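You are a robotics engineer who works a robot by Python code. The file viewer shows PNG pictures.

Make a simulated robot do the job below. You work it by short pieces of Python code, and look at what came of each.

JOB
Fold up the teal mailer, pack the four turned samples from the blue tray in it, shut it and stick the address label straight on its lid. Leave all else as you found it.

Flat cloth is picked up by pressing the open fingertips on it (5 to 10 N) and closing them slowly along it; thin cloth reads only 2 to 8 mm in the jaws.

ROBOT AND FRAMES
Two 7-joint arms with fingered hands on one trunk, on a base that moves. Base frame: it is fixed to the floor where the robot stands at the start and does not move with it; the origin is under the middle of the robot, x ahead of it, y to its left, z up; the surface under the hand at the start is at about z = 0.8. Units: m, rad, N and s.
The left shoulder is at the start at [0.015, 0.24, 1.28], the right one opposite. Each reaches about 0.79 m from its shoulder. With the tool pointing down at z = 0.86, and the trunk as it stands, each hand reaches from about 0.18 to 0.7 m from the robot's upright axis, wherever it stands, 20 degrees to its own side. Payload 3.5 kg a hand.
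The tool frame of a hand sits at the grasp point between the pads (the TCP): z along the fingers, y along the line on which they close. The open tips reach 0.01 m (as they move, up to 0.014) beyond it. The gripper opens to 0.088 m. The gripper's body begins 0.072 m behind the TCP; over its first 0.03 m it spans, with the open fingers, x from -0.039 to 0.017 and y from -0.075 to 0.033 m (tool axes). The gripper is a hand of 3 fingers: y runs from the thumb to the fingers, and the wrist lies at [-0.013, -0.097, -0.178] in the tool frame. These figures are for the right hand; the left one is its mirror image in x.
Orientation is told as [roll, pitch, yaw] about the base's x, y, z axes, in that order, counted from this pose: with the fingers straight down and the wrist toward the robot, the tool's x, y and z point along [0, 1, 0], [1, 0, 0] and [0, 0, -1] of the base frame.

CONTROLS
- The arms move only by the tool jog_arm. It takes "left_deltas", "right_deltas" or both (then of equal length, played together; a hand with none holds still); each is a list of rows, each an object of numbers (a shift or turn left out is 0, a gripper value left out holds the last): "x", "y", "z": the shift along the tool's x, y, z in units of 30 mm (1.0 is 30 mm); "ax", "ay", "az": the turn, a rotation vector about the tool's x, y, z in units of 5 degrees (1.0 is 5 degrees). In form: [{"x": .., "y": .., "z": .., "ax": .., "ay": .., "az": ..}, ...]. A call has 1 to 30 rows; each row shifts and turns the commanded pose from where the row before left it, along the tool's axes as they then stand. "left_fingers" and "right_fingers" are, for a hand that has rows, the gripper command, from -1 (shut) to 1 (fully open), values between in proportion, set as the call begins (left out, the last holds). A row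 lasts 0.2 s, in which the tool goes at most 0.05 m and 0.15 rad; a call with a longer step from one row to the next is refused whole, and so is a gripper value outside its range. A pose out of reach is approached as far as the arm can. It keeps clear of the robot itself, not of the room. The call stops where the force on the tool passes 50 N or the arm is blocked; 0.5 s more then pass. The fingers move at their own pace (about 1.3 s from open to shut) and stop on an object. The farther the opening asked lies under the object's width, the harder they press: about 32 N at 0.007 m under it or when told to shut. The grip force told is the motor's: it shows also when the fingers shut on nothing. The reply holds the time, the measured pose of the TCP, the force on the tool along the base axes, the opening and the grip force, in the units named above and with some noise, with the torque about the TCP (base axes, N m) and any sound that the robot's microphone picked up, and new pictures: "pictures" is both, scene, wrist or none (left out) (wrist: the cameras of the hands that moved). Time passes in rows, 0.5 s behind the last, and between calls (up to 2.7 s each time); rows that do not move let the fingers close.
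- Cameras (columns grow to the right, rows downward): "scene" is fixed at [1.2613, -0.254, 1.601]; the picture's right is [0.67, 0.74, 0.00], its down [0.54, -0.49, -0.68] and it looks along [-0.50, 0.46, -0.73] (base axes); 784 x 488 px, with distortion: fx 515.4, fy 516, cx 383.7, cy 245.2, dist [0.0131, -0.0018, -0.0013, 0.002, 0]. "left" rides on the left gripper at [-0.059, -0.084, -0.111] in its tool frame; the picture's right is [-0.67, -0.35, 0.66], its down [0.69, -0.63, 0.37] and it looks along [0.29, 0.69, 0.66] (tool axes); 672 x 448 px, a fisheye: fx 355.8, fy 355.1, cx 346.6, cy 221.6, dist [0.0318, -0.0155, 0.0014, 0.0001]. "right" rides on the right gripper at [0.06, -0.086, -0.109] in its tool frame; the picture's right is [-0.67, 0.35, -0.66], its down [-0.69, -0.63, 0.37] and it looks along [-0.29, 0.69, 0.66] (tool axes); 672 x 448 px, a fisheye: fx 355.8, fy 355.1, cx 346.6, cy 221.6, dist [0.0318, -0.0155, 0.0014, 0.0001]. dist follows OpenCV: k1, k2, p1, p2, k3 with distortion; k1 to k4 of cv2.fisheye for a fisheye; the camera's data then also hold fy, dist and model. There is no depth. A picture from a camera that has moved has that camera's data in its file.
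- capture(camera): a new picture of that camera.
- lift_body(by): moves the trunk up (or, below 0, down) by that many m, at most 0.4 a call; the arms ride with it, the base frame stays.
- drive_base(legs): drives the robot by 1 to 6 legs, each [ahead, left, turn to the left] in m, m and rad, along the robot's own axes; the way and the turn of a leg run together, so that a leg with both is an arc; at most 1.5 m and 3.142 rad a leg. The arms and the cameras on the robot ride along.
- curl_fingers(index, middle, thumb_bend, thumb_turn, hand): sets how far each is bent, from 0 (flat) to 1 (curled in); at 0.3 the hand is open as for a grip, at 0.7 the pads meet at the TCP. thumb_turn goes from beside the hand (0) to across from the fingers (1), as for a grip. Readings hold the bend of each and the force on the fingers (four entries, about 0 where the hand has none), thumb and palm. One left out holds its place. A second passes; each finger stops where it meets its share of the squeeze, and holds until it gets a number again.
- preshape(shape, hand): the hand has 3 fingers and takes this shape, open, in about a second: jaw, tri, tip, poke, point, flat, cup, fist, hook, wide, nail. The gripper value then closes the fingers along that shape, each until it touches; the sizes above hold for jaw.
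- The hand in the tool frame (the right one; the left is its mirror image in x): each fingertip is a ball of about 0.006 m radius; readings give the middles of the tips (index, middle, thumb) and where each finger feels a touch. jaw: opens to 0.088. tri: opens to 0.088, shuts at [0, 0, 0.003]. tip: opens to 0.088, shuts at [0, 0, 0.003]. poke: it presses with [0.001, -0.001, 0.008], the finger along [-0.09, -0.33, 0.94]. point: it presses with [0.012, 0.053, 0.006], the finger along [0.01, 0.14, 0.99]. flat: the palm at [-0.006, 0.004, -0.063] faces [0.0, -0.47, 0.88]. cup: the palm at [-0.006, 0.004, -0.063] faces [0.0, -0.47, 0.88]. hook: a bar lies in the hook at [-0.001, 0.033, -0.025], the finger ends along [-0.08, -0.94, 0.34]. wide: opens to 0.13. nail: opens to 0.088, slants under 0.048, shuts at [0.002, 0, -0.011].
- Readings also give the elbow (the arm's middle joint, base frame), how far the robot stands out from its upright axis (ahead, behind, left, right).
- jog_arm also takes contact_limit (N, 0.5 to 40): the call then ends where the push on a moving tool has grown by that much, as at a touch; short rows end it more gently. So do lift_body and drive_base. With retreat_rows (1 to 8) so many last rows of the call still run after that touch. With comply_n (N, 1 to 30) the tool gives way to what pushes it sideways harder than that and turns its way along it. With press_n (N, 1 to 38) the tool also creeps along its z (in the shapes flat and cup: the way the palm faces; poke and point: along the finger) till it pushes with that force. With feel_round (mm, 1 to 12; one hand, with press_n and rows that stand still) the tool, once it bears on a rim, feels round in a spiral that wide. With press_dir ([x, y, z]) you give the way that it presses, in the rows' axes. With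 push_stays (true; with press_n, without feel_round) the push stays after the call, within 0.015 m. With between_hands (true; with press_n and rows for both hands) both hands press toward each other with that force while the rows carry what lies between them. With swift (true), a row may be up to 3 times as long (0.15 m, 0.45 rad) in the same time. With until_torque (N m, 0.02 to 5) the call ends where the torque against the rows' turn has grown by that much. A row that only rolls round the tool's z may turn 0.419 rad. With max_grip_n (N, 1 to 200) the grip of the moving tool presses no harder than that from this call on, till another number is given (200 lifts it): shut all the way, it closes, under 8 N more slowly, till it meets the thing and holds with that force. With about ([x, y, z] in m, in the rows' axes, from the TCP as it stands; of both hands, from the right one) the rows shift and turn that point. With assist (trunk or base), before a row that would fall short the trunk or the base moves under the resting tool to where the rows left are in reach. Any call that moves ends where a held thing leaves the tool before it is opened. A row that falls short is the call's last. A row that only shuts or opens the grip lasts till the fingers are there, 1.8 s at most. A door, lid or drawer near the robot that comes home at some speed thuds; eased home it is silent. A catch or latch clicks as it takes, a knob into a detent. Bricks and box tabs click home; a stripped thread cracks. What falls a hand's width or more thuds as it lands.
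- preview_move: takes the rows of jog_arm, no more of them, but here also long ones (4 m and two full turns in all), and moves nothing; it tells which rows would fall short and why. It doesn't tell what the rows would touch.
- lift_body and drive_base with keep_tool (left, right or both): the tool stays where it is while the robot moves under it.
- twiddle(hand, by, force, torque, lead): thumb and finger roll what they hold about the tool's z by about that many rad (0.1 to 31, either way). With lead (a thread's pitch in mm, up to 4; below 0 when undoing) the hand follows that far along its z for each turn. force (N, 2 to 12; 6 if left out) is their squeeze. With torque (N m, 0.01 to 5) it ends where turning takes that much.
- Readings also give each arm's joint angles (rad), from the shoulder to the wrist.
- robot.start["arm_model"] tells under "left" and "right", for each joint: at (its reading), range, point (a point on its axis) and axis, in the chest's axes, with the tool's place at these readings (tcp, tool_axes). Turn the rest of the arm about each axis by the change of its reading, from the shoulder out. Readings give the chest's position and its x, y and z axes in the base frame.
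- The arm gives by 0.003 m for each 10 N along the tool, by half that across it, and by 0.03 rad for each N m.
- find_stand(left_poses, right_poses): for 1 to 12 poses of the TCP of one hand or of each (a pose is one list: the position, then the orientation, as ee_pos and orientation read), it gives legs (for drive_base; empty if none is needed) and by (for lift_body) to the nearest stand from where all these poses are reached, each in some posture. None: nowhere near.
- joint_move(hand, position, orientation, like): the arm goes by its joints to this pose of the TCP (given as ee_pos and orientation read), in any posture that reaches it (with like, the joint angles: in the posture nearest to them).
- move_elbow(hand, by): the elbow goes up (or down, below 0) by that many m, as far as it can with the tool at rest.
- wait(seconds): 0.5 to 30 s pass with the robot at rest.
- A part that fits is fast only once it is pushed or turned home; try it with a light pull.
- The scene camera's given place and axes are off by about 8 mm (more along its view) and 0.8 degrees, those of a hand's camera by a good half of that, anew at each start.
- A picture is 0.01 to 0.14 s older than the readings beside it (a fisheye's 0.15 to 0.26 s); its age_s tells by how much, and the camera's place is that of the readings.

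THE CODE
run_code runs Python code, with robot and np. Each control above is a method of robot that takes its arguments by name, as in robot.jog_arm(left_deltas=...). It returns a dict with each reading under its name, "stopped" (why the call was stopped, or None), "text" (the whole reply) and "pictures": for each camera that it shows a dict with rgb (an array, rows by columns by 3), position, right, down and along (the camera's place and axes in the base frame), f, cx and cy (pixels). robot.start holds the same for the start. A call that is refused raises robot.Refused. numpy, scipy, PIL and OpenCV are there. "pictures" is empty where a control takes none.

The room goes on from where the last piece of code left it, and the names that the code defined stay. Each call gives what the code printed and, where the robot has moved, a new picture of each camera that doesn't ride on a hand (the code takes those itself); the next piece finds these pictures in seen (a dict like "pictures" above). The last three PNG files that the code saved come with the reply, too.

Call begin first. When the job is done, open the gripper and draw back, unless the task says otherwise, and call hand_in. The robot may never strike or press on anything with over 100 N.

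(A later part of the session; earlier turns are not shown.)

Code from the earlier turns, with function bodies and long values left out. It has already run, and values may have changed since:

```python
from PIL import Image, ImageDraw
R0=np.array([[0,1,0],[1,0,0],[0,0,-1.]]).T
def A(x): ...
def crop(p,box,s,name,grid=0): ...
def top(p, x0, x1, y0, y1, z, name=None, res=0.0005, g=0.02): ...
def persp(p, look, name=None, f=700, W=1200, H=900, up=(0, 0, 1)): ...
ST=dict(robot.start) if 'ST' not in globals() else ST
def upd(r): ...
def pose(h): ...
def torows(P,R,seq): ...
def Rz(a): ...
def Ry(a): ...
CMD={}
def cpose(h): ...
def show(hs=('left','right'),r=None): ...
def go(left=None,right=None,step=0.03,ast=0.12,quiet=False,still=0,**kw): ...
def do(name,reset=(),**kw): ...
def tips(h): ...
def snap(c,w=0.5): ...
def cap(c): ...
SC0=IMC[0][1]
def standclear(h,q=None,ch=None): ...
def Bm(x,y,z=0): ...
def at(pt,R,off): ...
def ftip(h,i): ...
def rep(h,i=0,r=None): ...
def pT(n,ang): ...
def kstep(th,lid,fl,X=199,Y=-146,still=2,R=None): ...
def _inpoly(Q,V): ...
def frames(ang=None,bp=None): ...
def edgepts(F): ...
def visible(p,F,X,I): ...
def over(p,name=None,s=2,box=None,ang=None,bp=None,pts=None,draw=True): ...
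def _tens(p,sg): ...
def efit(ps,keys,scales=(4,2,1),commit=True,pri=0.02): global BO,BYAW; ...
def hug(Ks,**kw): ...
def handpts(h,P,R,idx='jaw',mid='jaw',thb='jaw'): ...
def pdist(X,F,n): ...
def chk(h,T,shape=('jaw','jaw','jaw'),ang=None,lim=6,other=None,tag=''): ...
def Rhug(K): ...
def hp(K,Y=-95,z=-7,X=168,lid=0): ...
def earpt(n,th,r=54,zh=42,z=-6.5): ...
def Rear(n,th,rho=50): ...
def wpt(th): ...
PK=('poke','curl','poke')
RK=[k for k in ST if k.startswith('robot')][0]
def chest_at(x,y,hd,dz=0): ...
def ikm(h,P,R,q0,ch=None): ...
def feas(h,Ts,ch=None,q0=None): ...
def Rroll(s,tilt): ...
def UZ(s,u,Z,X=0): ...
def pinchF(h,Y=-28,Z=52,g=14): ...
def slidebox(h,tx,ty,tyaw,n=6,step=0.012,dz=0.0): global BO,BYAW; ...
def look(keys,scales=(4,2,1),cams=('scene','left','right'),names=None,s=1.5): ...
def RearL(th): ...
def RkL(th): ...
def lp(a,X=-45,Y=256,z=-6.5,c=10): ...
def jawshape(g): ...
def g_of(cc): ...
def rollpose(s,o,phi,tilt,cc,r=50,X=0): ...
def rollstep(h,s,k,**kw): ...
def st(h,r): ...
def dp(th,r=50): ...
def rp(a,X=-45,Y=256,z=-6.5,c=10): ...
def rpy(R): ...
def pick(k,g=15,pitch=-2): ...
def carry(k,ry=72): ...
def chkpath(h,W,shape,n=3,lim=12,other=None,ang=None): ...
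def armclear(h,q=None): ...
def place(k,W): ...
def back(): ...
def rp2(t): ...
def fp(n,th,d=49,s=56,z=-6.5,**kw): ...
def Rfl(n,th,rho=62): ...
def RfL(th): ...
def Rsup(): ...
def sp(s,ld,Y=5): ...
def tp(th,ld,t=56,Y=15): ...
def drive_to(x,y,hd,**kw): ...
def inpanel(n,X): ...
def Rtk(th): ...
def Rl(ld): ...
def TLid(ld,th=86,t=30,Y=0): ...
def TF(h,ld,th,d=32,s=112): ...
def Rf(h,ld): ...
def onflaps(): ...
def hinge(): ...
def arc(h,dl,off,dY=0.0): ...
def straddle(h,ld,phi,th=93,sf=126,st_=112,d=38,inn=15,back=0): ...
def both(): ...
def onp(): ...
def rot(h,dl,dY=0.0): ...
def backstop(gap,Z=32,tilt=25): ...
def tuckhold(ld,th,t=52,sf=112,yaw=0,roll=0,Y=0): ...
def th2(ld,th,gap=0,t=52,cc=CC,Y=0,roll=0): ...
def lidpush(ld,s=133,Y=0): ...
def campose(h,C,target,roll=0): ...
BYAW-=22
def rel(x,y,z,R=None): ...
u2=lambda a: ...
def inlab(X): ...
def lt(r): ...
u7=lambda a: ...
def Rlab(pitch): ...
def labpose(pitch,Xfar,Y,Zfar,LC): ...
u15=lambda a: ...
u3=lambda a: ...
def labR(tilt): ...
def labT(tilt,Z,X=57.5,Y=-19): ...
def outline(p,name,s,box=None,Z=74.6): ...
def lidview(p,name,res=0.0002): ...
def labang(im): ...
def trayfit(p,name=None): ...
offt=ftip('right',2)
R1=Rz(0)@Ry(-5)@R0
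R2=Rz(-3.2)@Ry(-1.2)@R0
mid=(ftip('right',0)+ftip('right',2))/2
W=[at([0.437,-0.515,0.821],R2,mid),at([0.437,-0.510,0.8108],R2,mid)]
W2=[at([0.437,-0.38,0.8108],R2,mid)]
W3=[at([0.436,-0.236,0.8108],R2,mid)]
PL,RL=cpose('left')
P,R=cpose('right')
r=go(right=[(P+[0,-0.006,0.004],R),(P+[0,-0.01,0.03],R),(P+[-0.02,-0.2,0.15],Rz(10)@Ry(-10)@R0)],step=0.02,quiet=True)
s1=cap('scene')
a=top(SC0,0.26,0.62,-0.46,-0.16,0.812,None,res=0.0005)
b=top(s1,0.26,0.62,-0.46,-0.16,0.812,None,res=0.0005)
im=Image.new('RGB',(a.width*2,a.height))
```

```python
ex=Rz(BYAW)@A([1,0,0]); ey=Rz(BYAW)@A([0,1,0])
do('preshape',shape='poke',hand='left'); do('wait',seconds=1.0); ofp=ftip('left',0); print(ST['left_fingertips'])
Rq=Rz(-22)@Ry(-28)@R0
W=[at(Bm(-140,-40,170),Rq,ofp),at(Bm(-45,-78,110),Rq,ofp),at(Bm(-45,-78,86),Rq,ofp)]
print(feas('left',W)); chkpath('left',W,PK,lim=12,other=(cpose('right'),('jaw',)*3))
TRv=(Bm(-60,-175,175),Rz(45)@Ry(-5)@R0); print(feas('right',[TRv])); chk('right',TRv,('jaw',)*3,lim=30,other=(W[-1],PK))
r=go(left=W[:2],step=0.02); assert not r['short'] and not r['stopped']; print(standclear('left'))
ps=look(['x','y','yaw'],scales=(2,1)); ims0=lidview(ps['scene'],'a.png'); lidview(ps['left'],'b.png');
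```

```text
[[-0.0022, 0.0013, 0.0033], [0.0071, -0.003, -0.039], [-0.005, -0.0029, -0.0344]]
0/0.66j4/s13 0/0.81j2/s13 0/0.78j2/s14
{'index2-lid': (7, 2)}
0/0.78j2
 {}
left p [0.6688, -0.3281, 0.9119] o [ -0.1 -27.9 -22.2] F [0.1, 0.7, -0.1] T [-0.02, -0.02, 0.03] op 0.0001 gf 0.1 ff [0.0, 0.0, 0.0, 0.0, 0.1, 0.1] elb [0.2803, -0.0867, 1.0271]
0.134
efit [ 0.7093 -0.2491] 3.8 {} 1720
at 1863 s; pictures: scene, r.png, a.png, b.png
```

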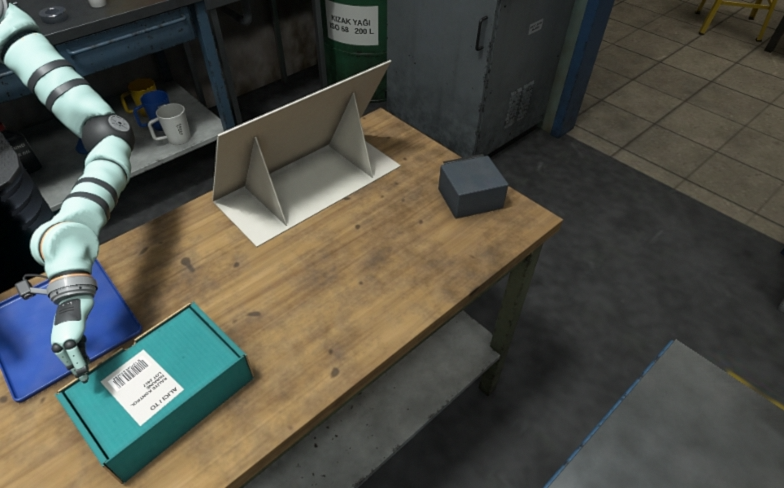

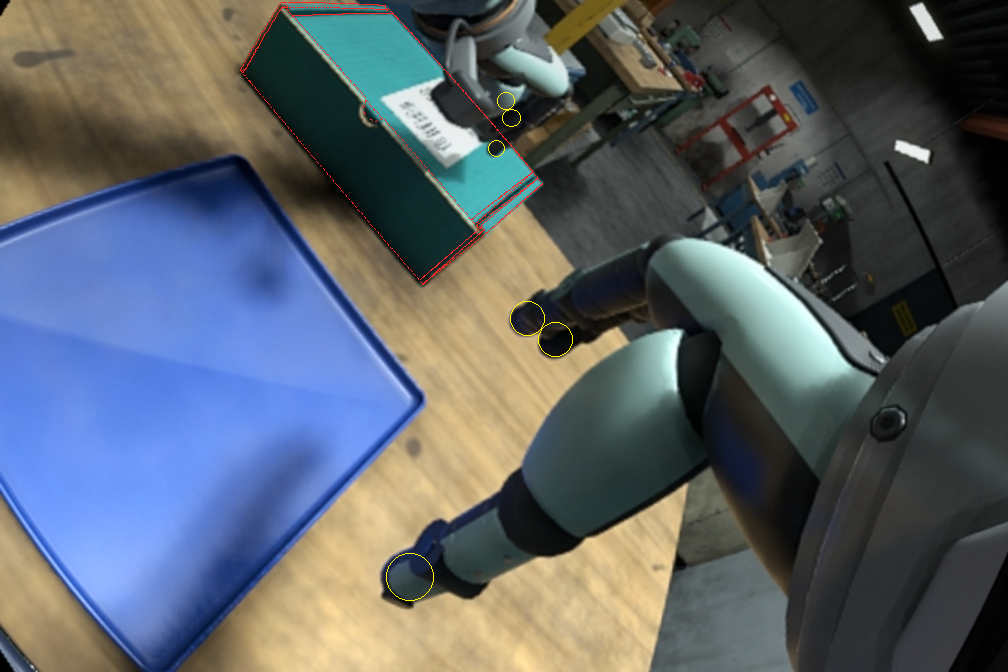

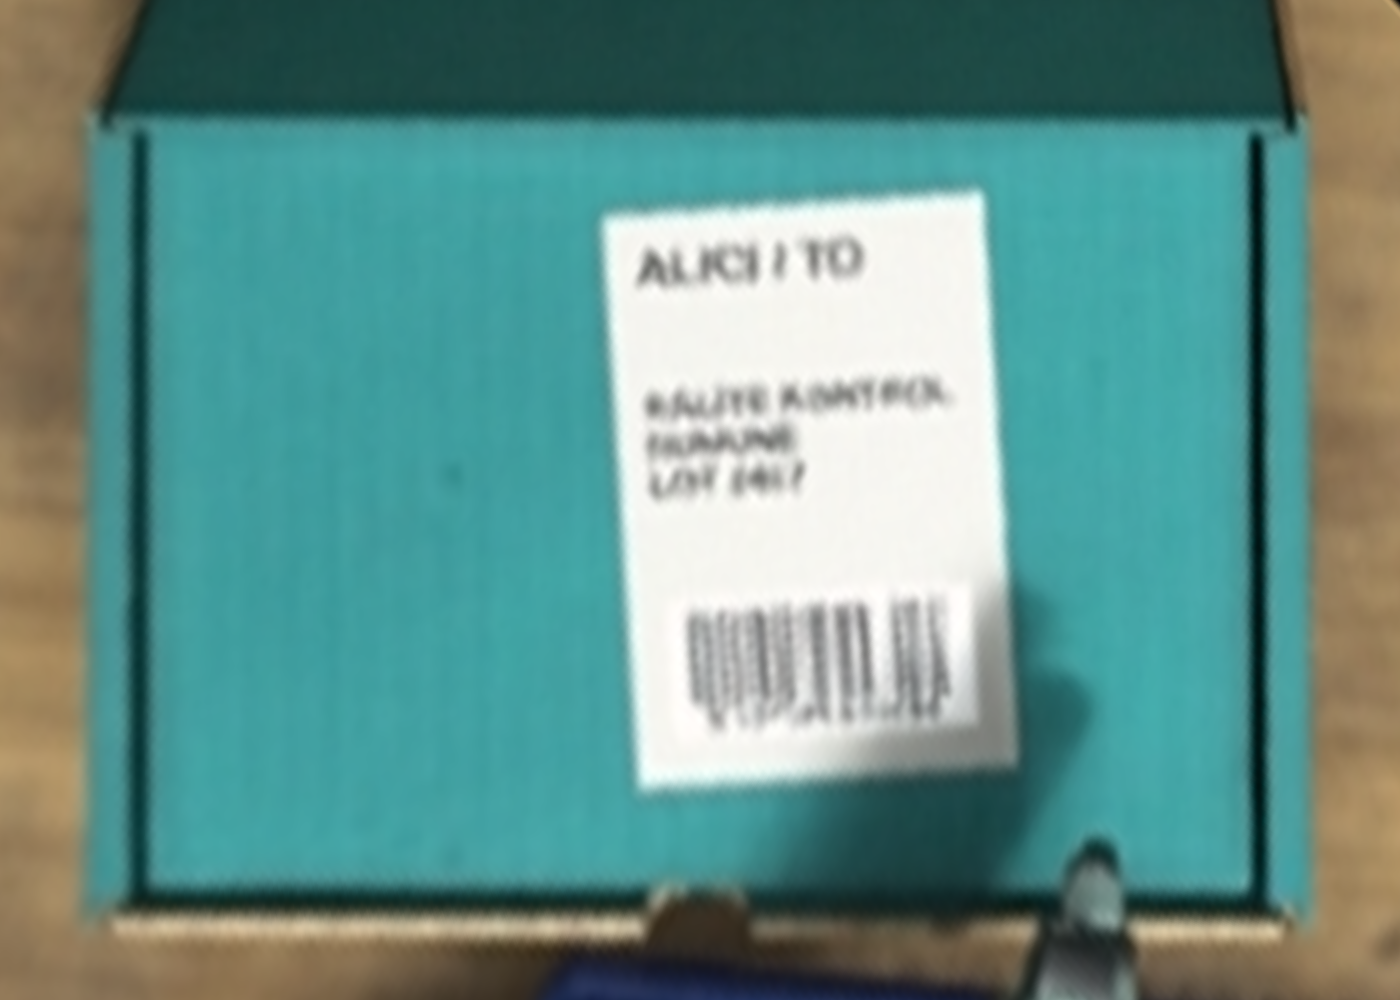

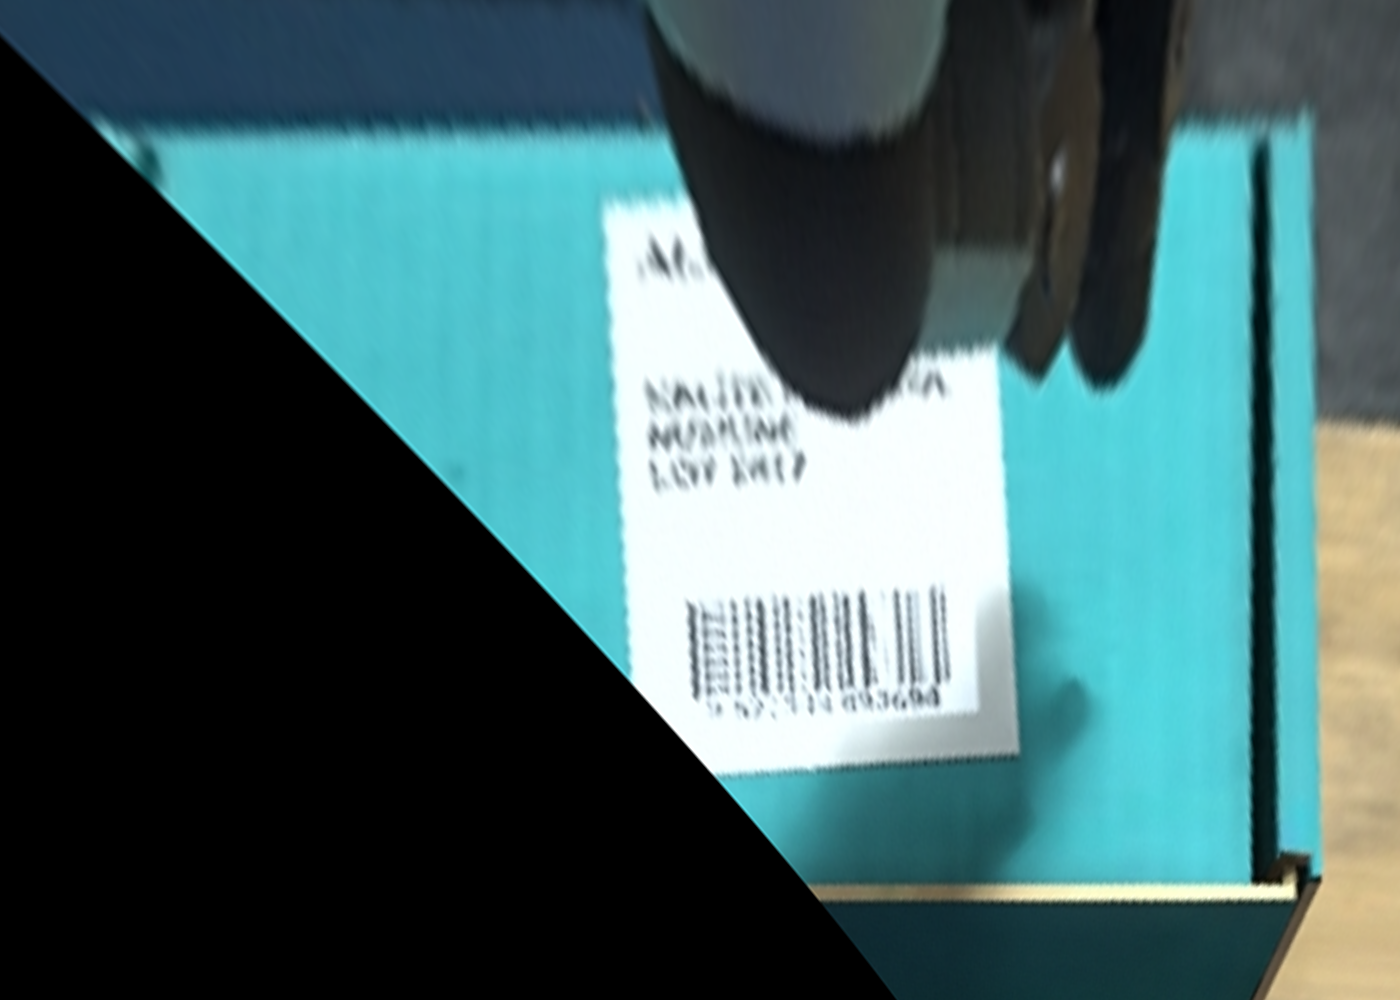

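```python
r=go(left=at(Bm(-43,-73,83),Rq,ofp),step=0.008,still=1,quiet=True); rep('left',0,r)
for k in range(10):
    P,R=cpose('left'); CMD['left']=(P,R); r=robot.jog_arm(left_deltas=torows(P,R,[(P+[0,0,-0.001],R)])+[dict(x=0.0)]); upd(r); CMD['left']=(P+[0,0,-0.001],R); rep('left',0,r)
    if ST['left_finger forces'][0]>1.5: break
for k in range(4):
    P,R=cpose('left'); r=go(left=(P+0.003*ey,R),step=0.001,quiet=True); rep('left',0,r)
pl=snap('left',0.5); lidview(pl,'b.png')
P,R=cpose('left'); r=go(left=(P+[0,0,0.03],R),step=0.006,quiet=True)
do('wait',seconds=0.5); s2=cap('scene'); ims1=lidview(s2,'a.png'); labang(ims0); labang(ims1)
```

```text
tip [-41.5 -72.2  82.1] touch rel None F [-0.1  0.  -0.6] ff [0.0, 0.0, 0.0, 0.0, 0.0, 0.1]
  tip [-41.4 -73.7  82.2] touch rel None F [ 0.3  0.3 -0.2] ff [0.0, 0.0, 0.0, 0.0, 0.0, 0.0]
  tip [-42.  -72.4  79.3] touch rel None F [ 0.  -1.1 -0.1] ff [0.1, 0.1, 0.0, 0.0, 0.1, 0.0]
  tip [-41.  -72.2  80.8] touch rel None F [0.6 0.1 0.6] ff [0.0, 0.0, 0.0, 0.0, 0.0, 0.0]
  tip [-42.4 -72.   78.2] touch rel None F [-0.6  0.1  0.1] ff [0.0, 0.0, 0.0, 0.0, 0.1, 0.0]
  tip [-40.9 -71.9  77.4] touch rel None F [-0.4 -0.1 -0.2] ff [0.1, 0.0, 0.0, 0.0, 0.1, 0.1]
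  tip [-41.9 -72.   77.4] touch rel [-1.2  0.6 -4.4] F [0.3 0.7 0.4] ff [0.9, 0.0, 0.0, 0.0, 0.0, 0.0]
  tip [-41.9 -73.6  76.4] touch rel [ 0.6 -0.1 -3.2] F [0.9 0.4 2. ] ff [1.8, 0.0, 0.1, 0.0, 0.0, 0.1]
  tip [-43.  -70.1  76.5] touch rel [ 1.9 -1.3 -4. ] F [-0.7 -1.5  1.9] ff [2.2, 0.0, 0.1, 0.1, 0.0, 0.0]
  tip [-43.1 -65.3  78.2] touch rel [ 2.6 -3.8 -5.4] F [ 0.1 -1.1  3. ] ff [2.8, 0.1, 0.0, 0.1, 0.1, 0.0]
  tip [-43.2 -62.1  78.4] touch rel [ 3.1 -0.3 -6.5] F [ 0.  -1.4  2.9] ff [3.0, 0.0, 0.0, 0.0, 0.0, 0.1]
  tip [-44.4 -58.9  76.2] touch rel [ 2.4 -3.2 -4.4] F [ 0.4 -1.5  4.3] ff [3.6, 0.0, 0.1, 0.0, 0.1, 0.1]
label centre X,Y 1.8 -22.1 size 114.9 76.2 yaw 3.72
label centre X,Y 1.8 -21.5 size 114.8 76.1 yaw 3.48
at 1884 s; pictures: scene, b.png, a.png
```

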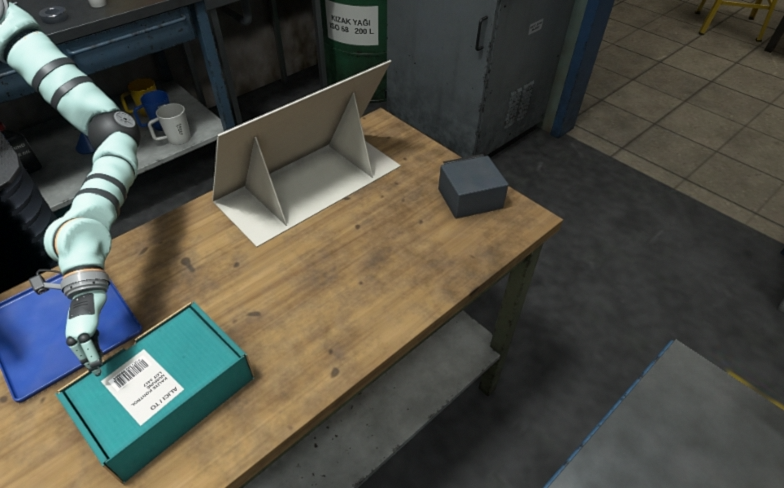

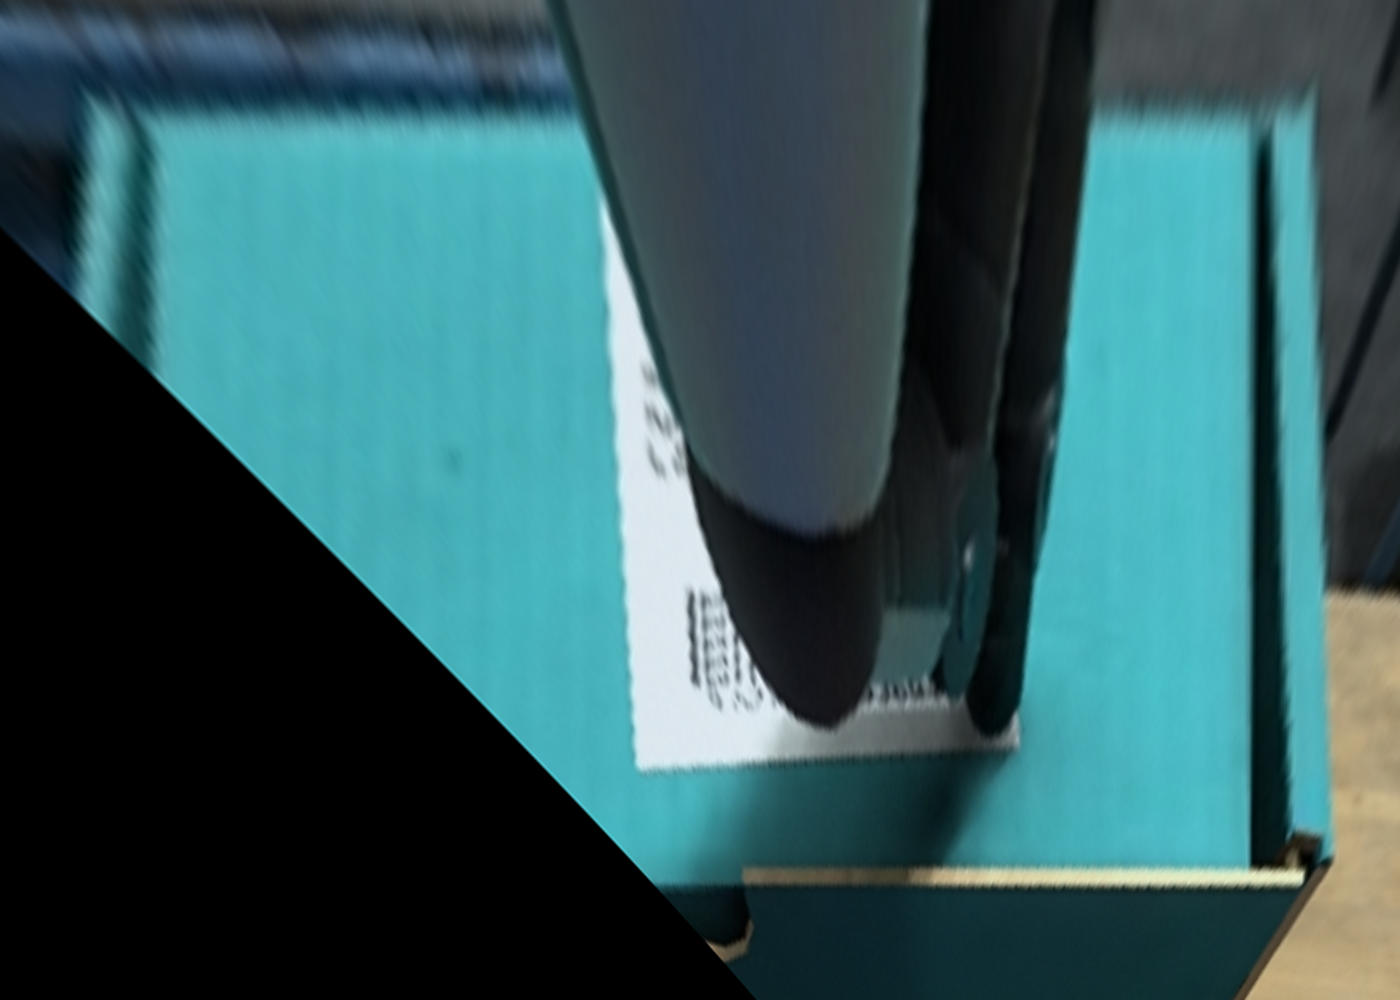

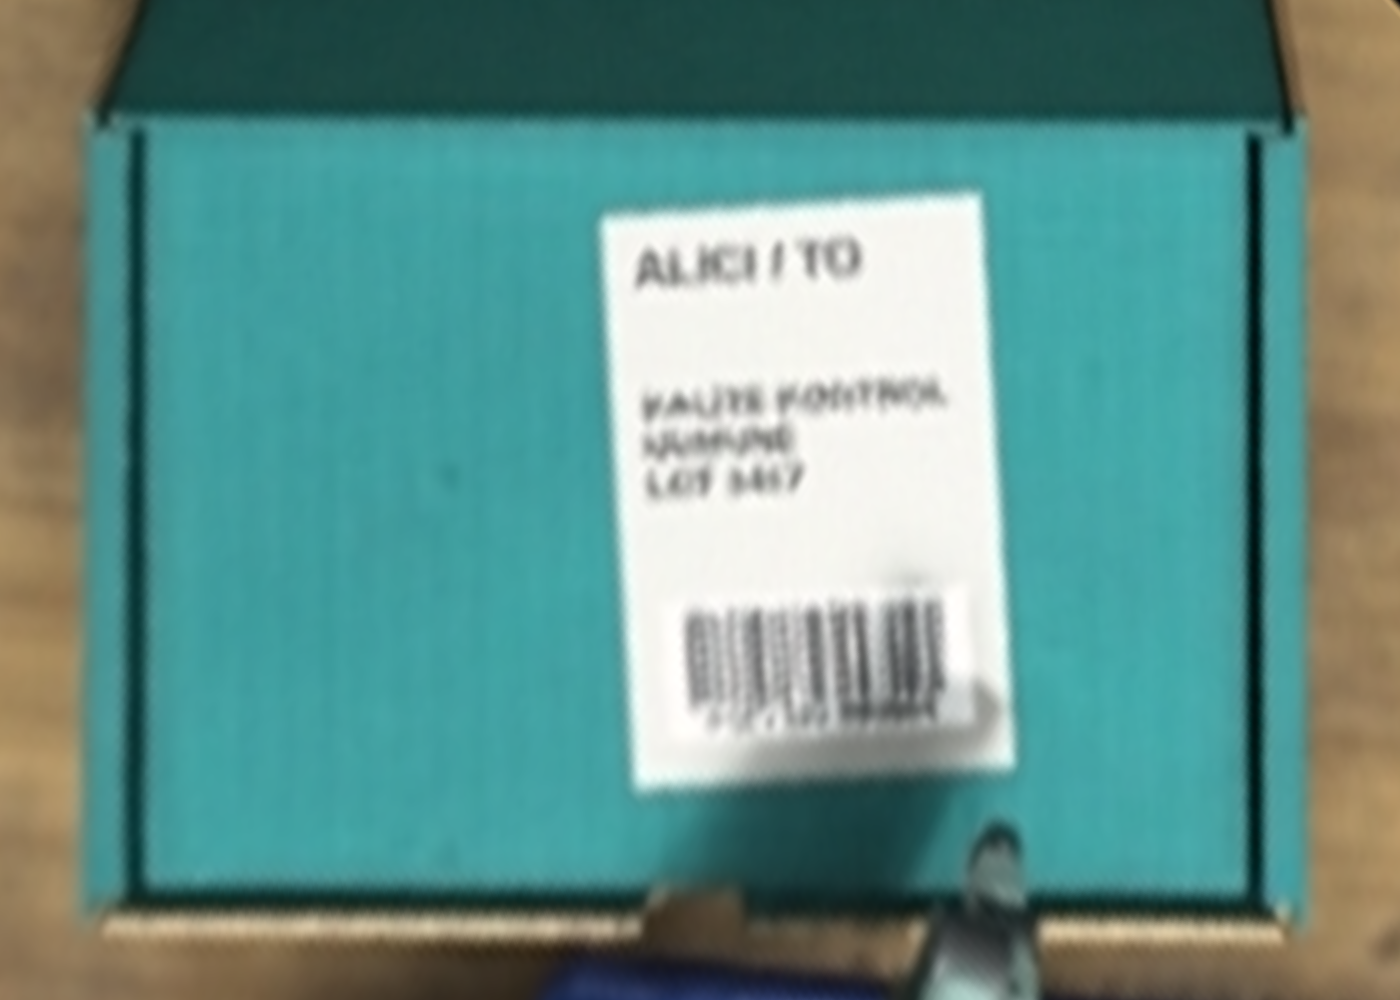

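```python
P,R=cpose('left')
r=go(left=[(P+[0,0,0.05],R),(A([0.48,-0.22,1.0]),Rz(-25)@Ry(-20)@R0)],step=0.02); assert not r['short'] and not r['stopped']; print(standclear('left'))
do('preshape',shape='jaw',hand='left')
r=go(left=cpose('left'),right=cpose('right'),left_fingers=1.0,right_fingers=1.0,still=5,quiet=True)
r=do('drive_base',legs=[[-0.13,0.0,0.0]]); print(ST[RK],r['stopped']); show()
do('wait',seconds=15)
ps=look(['x','y','yaw','lid','F','K'],scales=(2,1))
s3=ps['scene']; im=Image.new('RGB',(784*2,488)); im.paste(Image.fromarray(SC0['rgb']),(0,0)); im.paste(Image.fromarray(s3['rgb']),(784,0)); im.save('a.png')
crop(s3,(0,230,290,488),4.5,'b.png'); persp(ps['left'],Bm(-40,0,40),'c.png',f=1500,W=1300,H=800)
labang(lidview(s3,'t.png')); trayfit(s3); Image.open('a.png').save('a.png'); Image.open('b.png').save('b.png'); Image.open('c.png').save('c.png')
```

```text
left p [0.4788, -0.2194, 0.9993] o [  0.3 -20.  -24.8] F [-0.8, -0.5, -0.3] T [0.02, -0.01, -0.02] op 0.0001 gf 0.1 ff [0.0, 0.0, 0.0, 0.1, 0.0, 0.0] elb [0.1796, 0.0782, 1.0632]
0.167
[-0.1228, -0.3896, 0.006] None
left p [0.3509, -0.22, 1.0007] o [  0.2 -19.9 -24.8] F [0.8, 0.5, -0.2] T [0.0, 0.0, 0.0] op 0.0823 gf 0.1 ff [0.1, 0.1, 0.1, 0.0, 0.0, 0.0] elb [0.0531, 0.0788, 1.0619]
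right p [0.2858, -0.4288, 0.9611] o [-0.1 -9.7 10. ] F [0.8, -0.5, 0.4] T [0.03, 0.01, -0.02] op 0.0811 gf 0.1 ff [0.1, 0.0, 0.0, 0.0, 0.0, 0.0] elb [0.1641, -0.7471, 1.0713]
efit [ 0.7088 -0.2488] 3.6 {'lid': 88.8, 'F': 85.9, 'K': 92.3} 2161
label centre X,Y 2.4 -21.9 size 114.8 76.2 yaw 3.56
tray 0.4391 -0.3277 221 247 yaw -1.5
at 1913 s; pictures: scene, a.png, b.png, c.png
```

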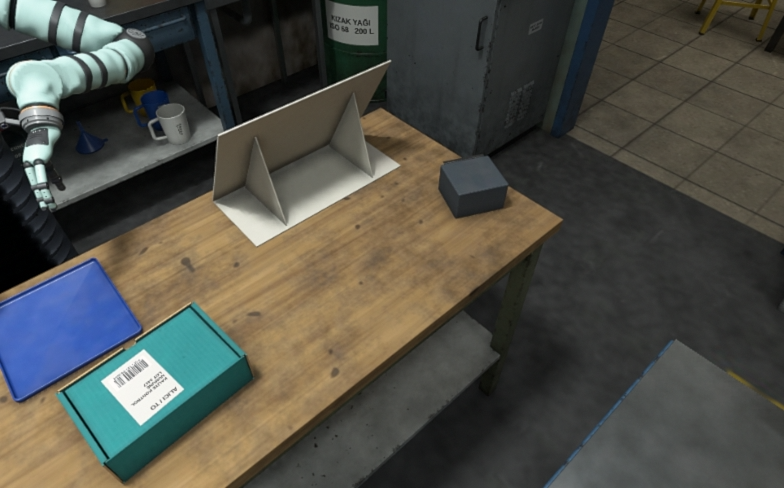

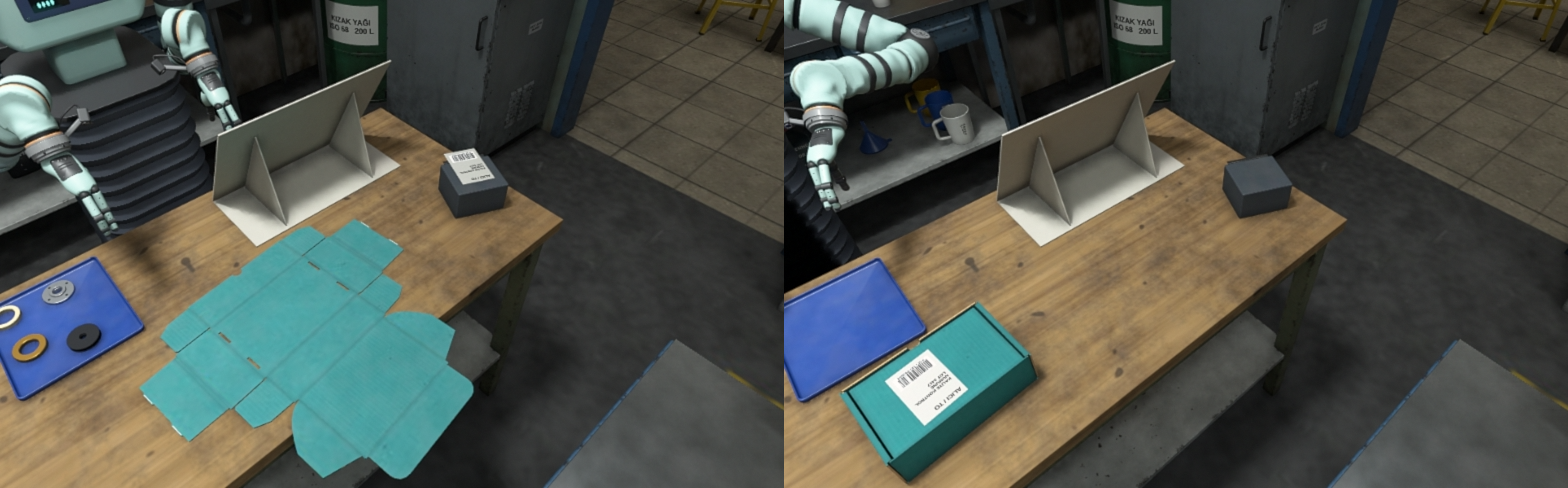

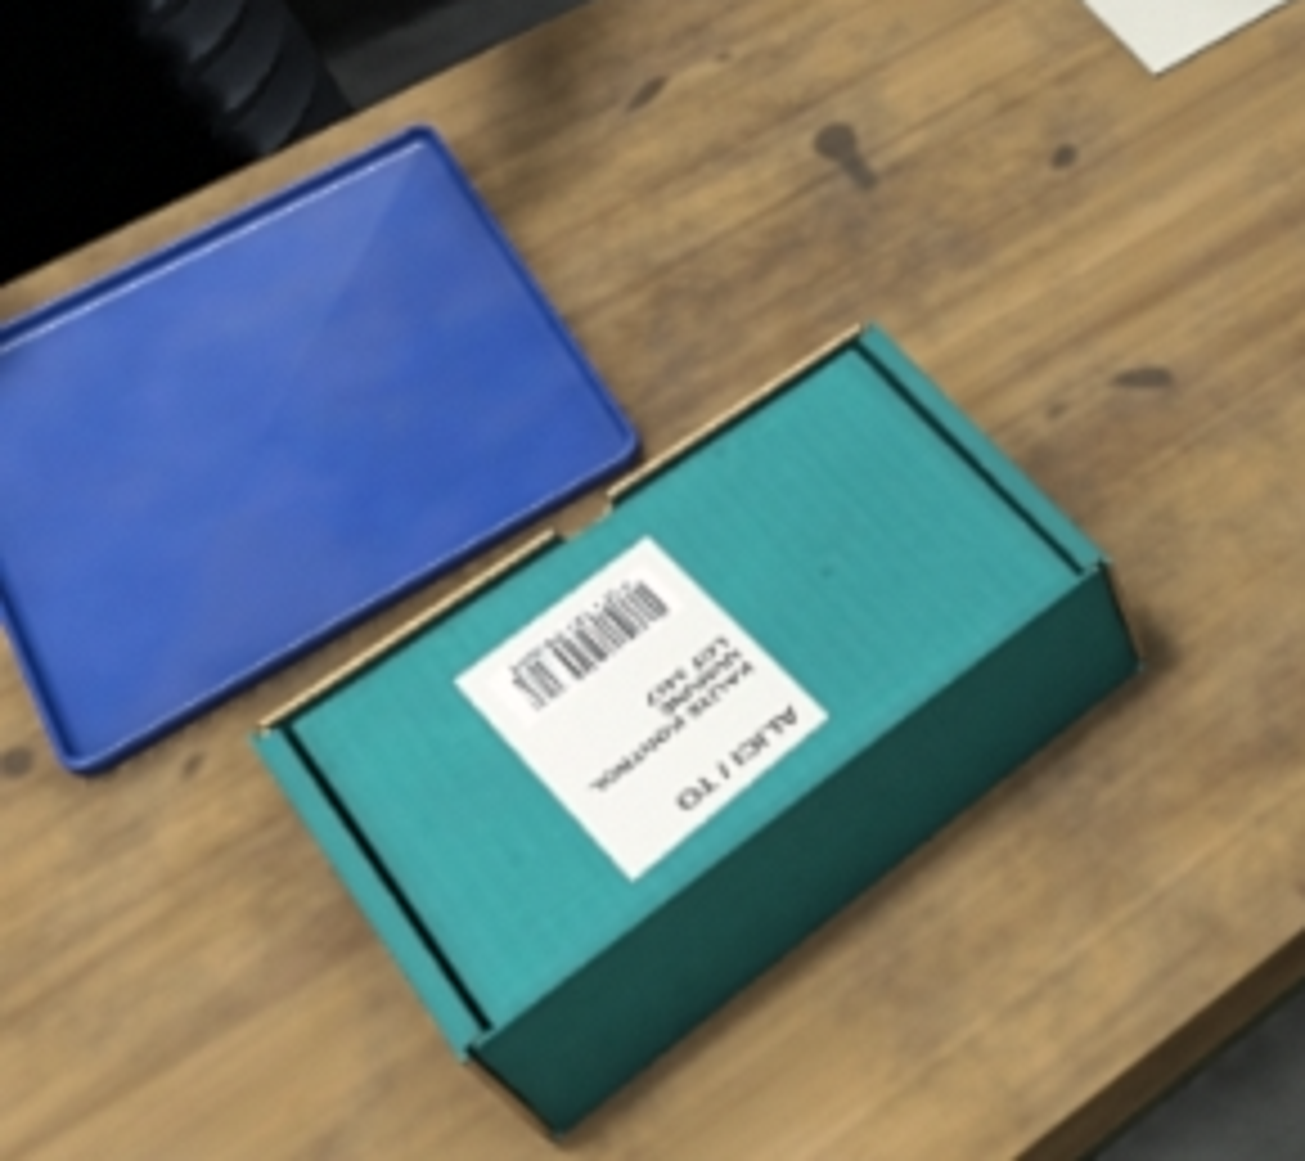

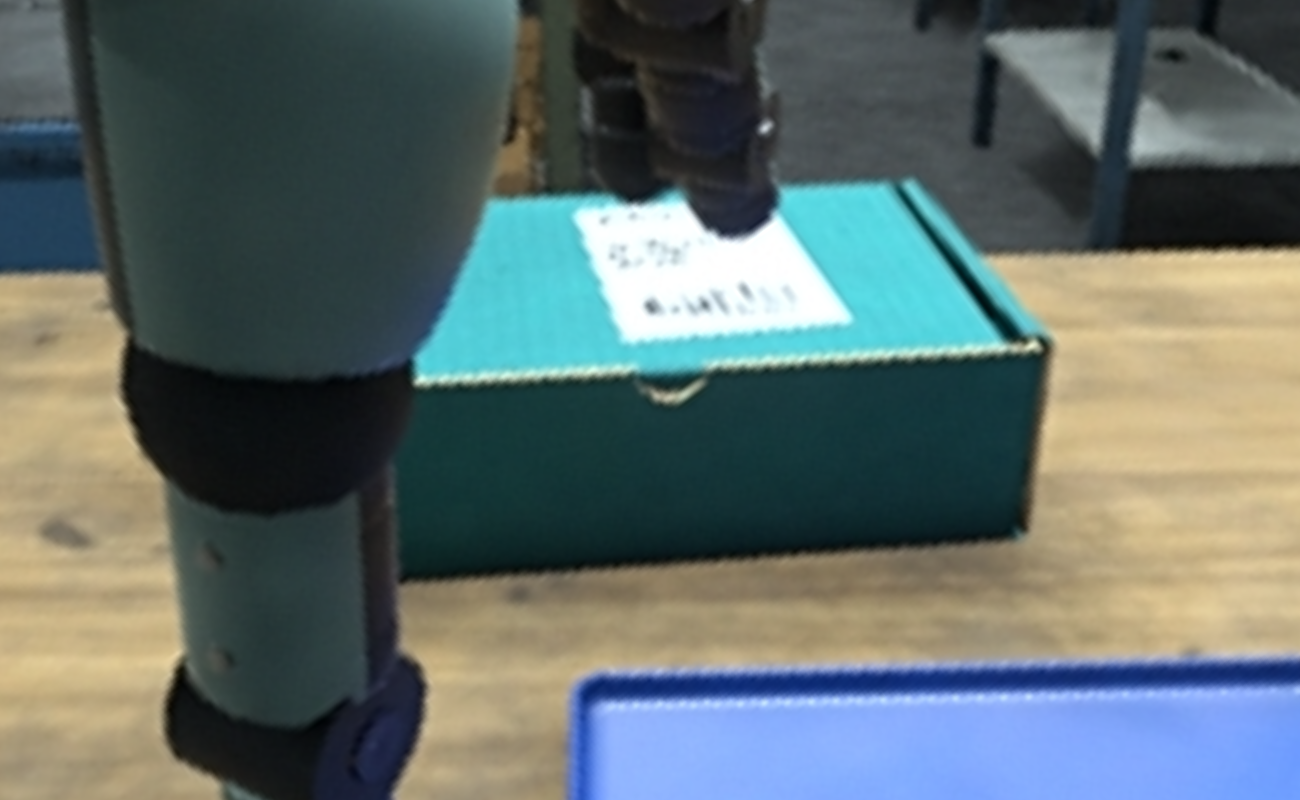

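Request:
hand_in()

```text
Handed in.
```

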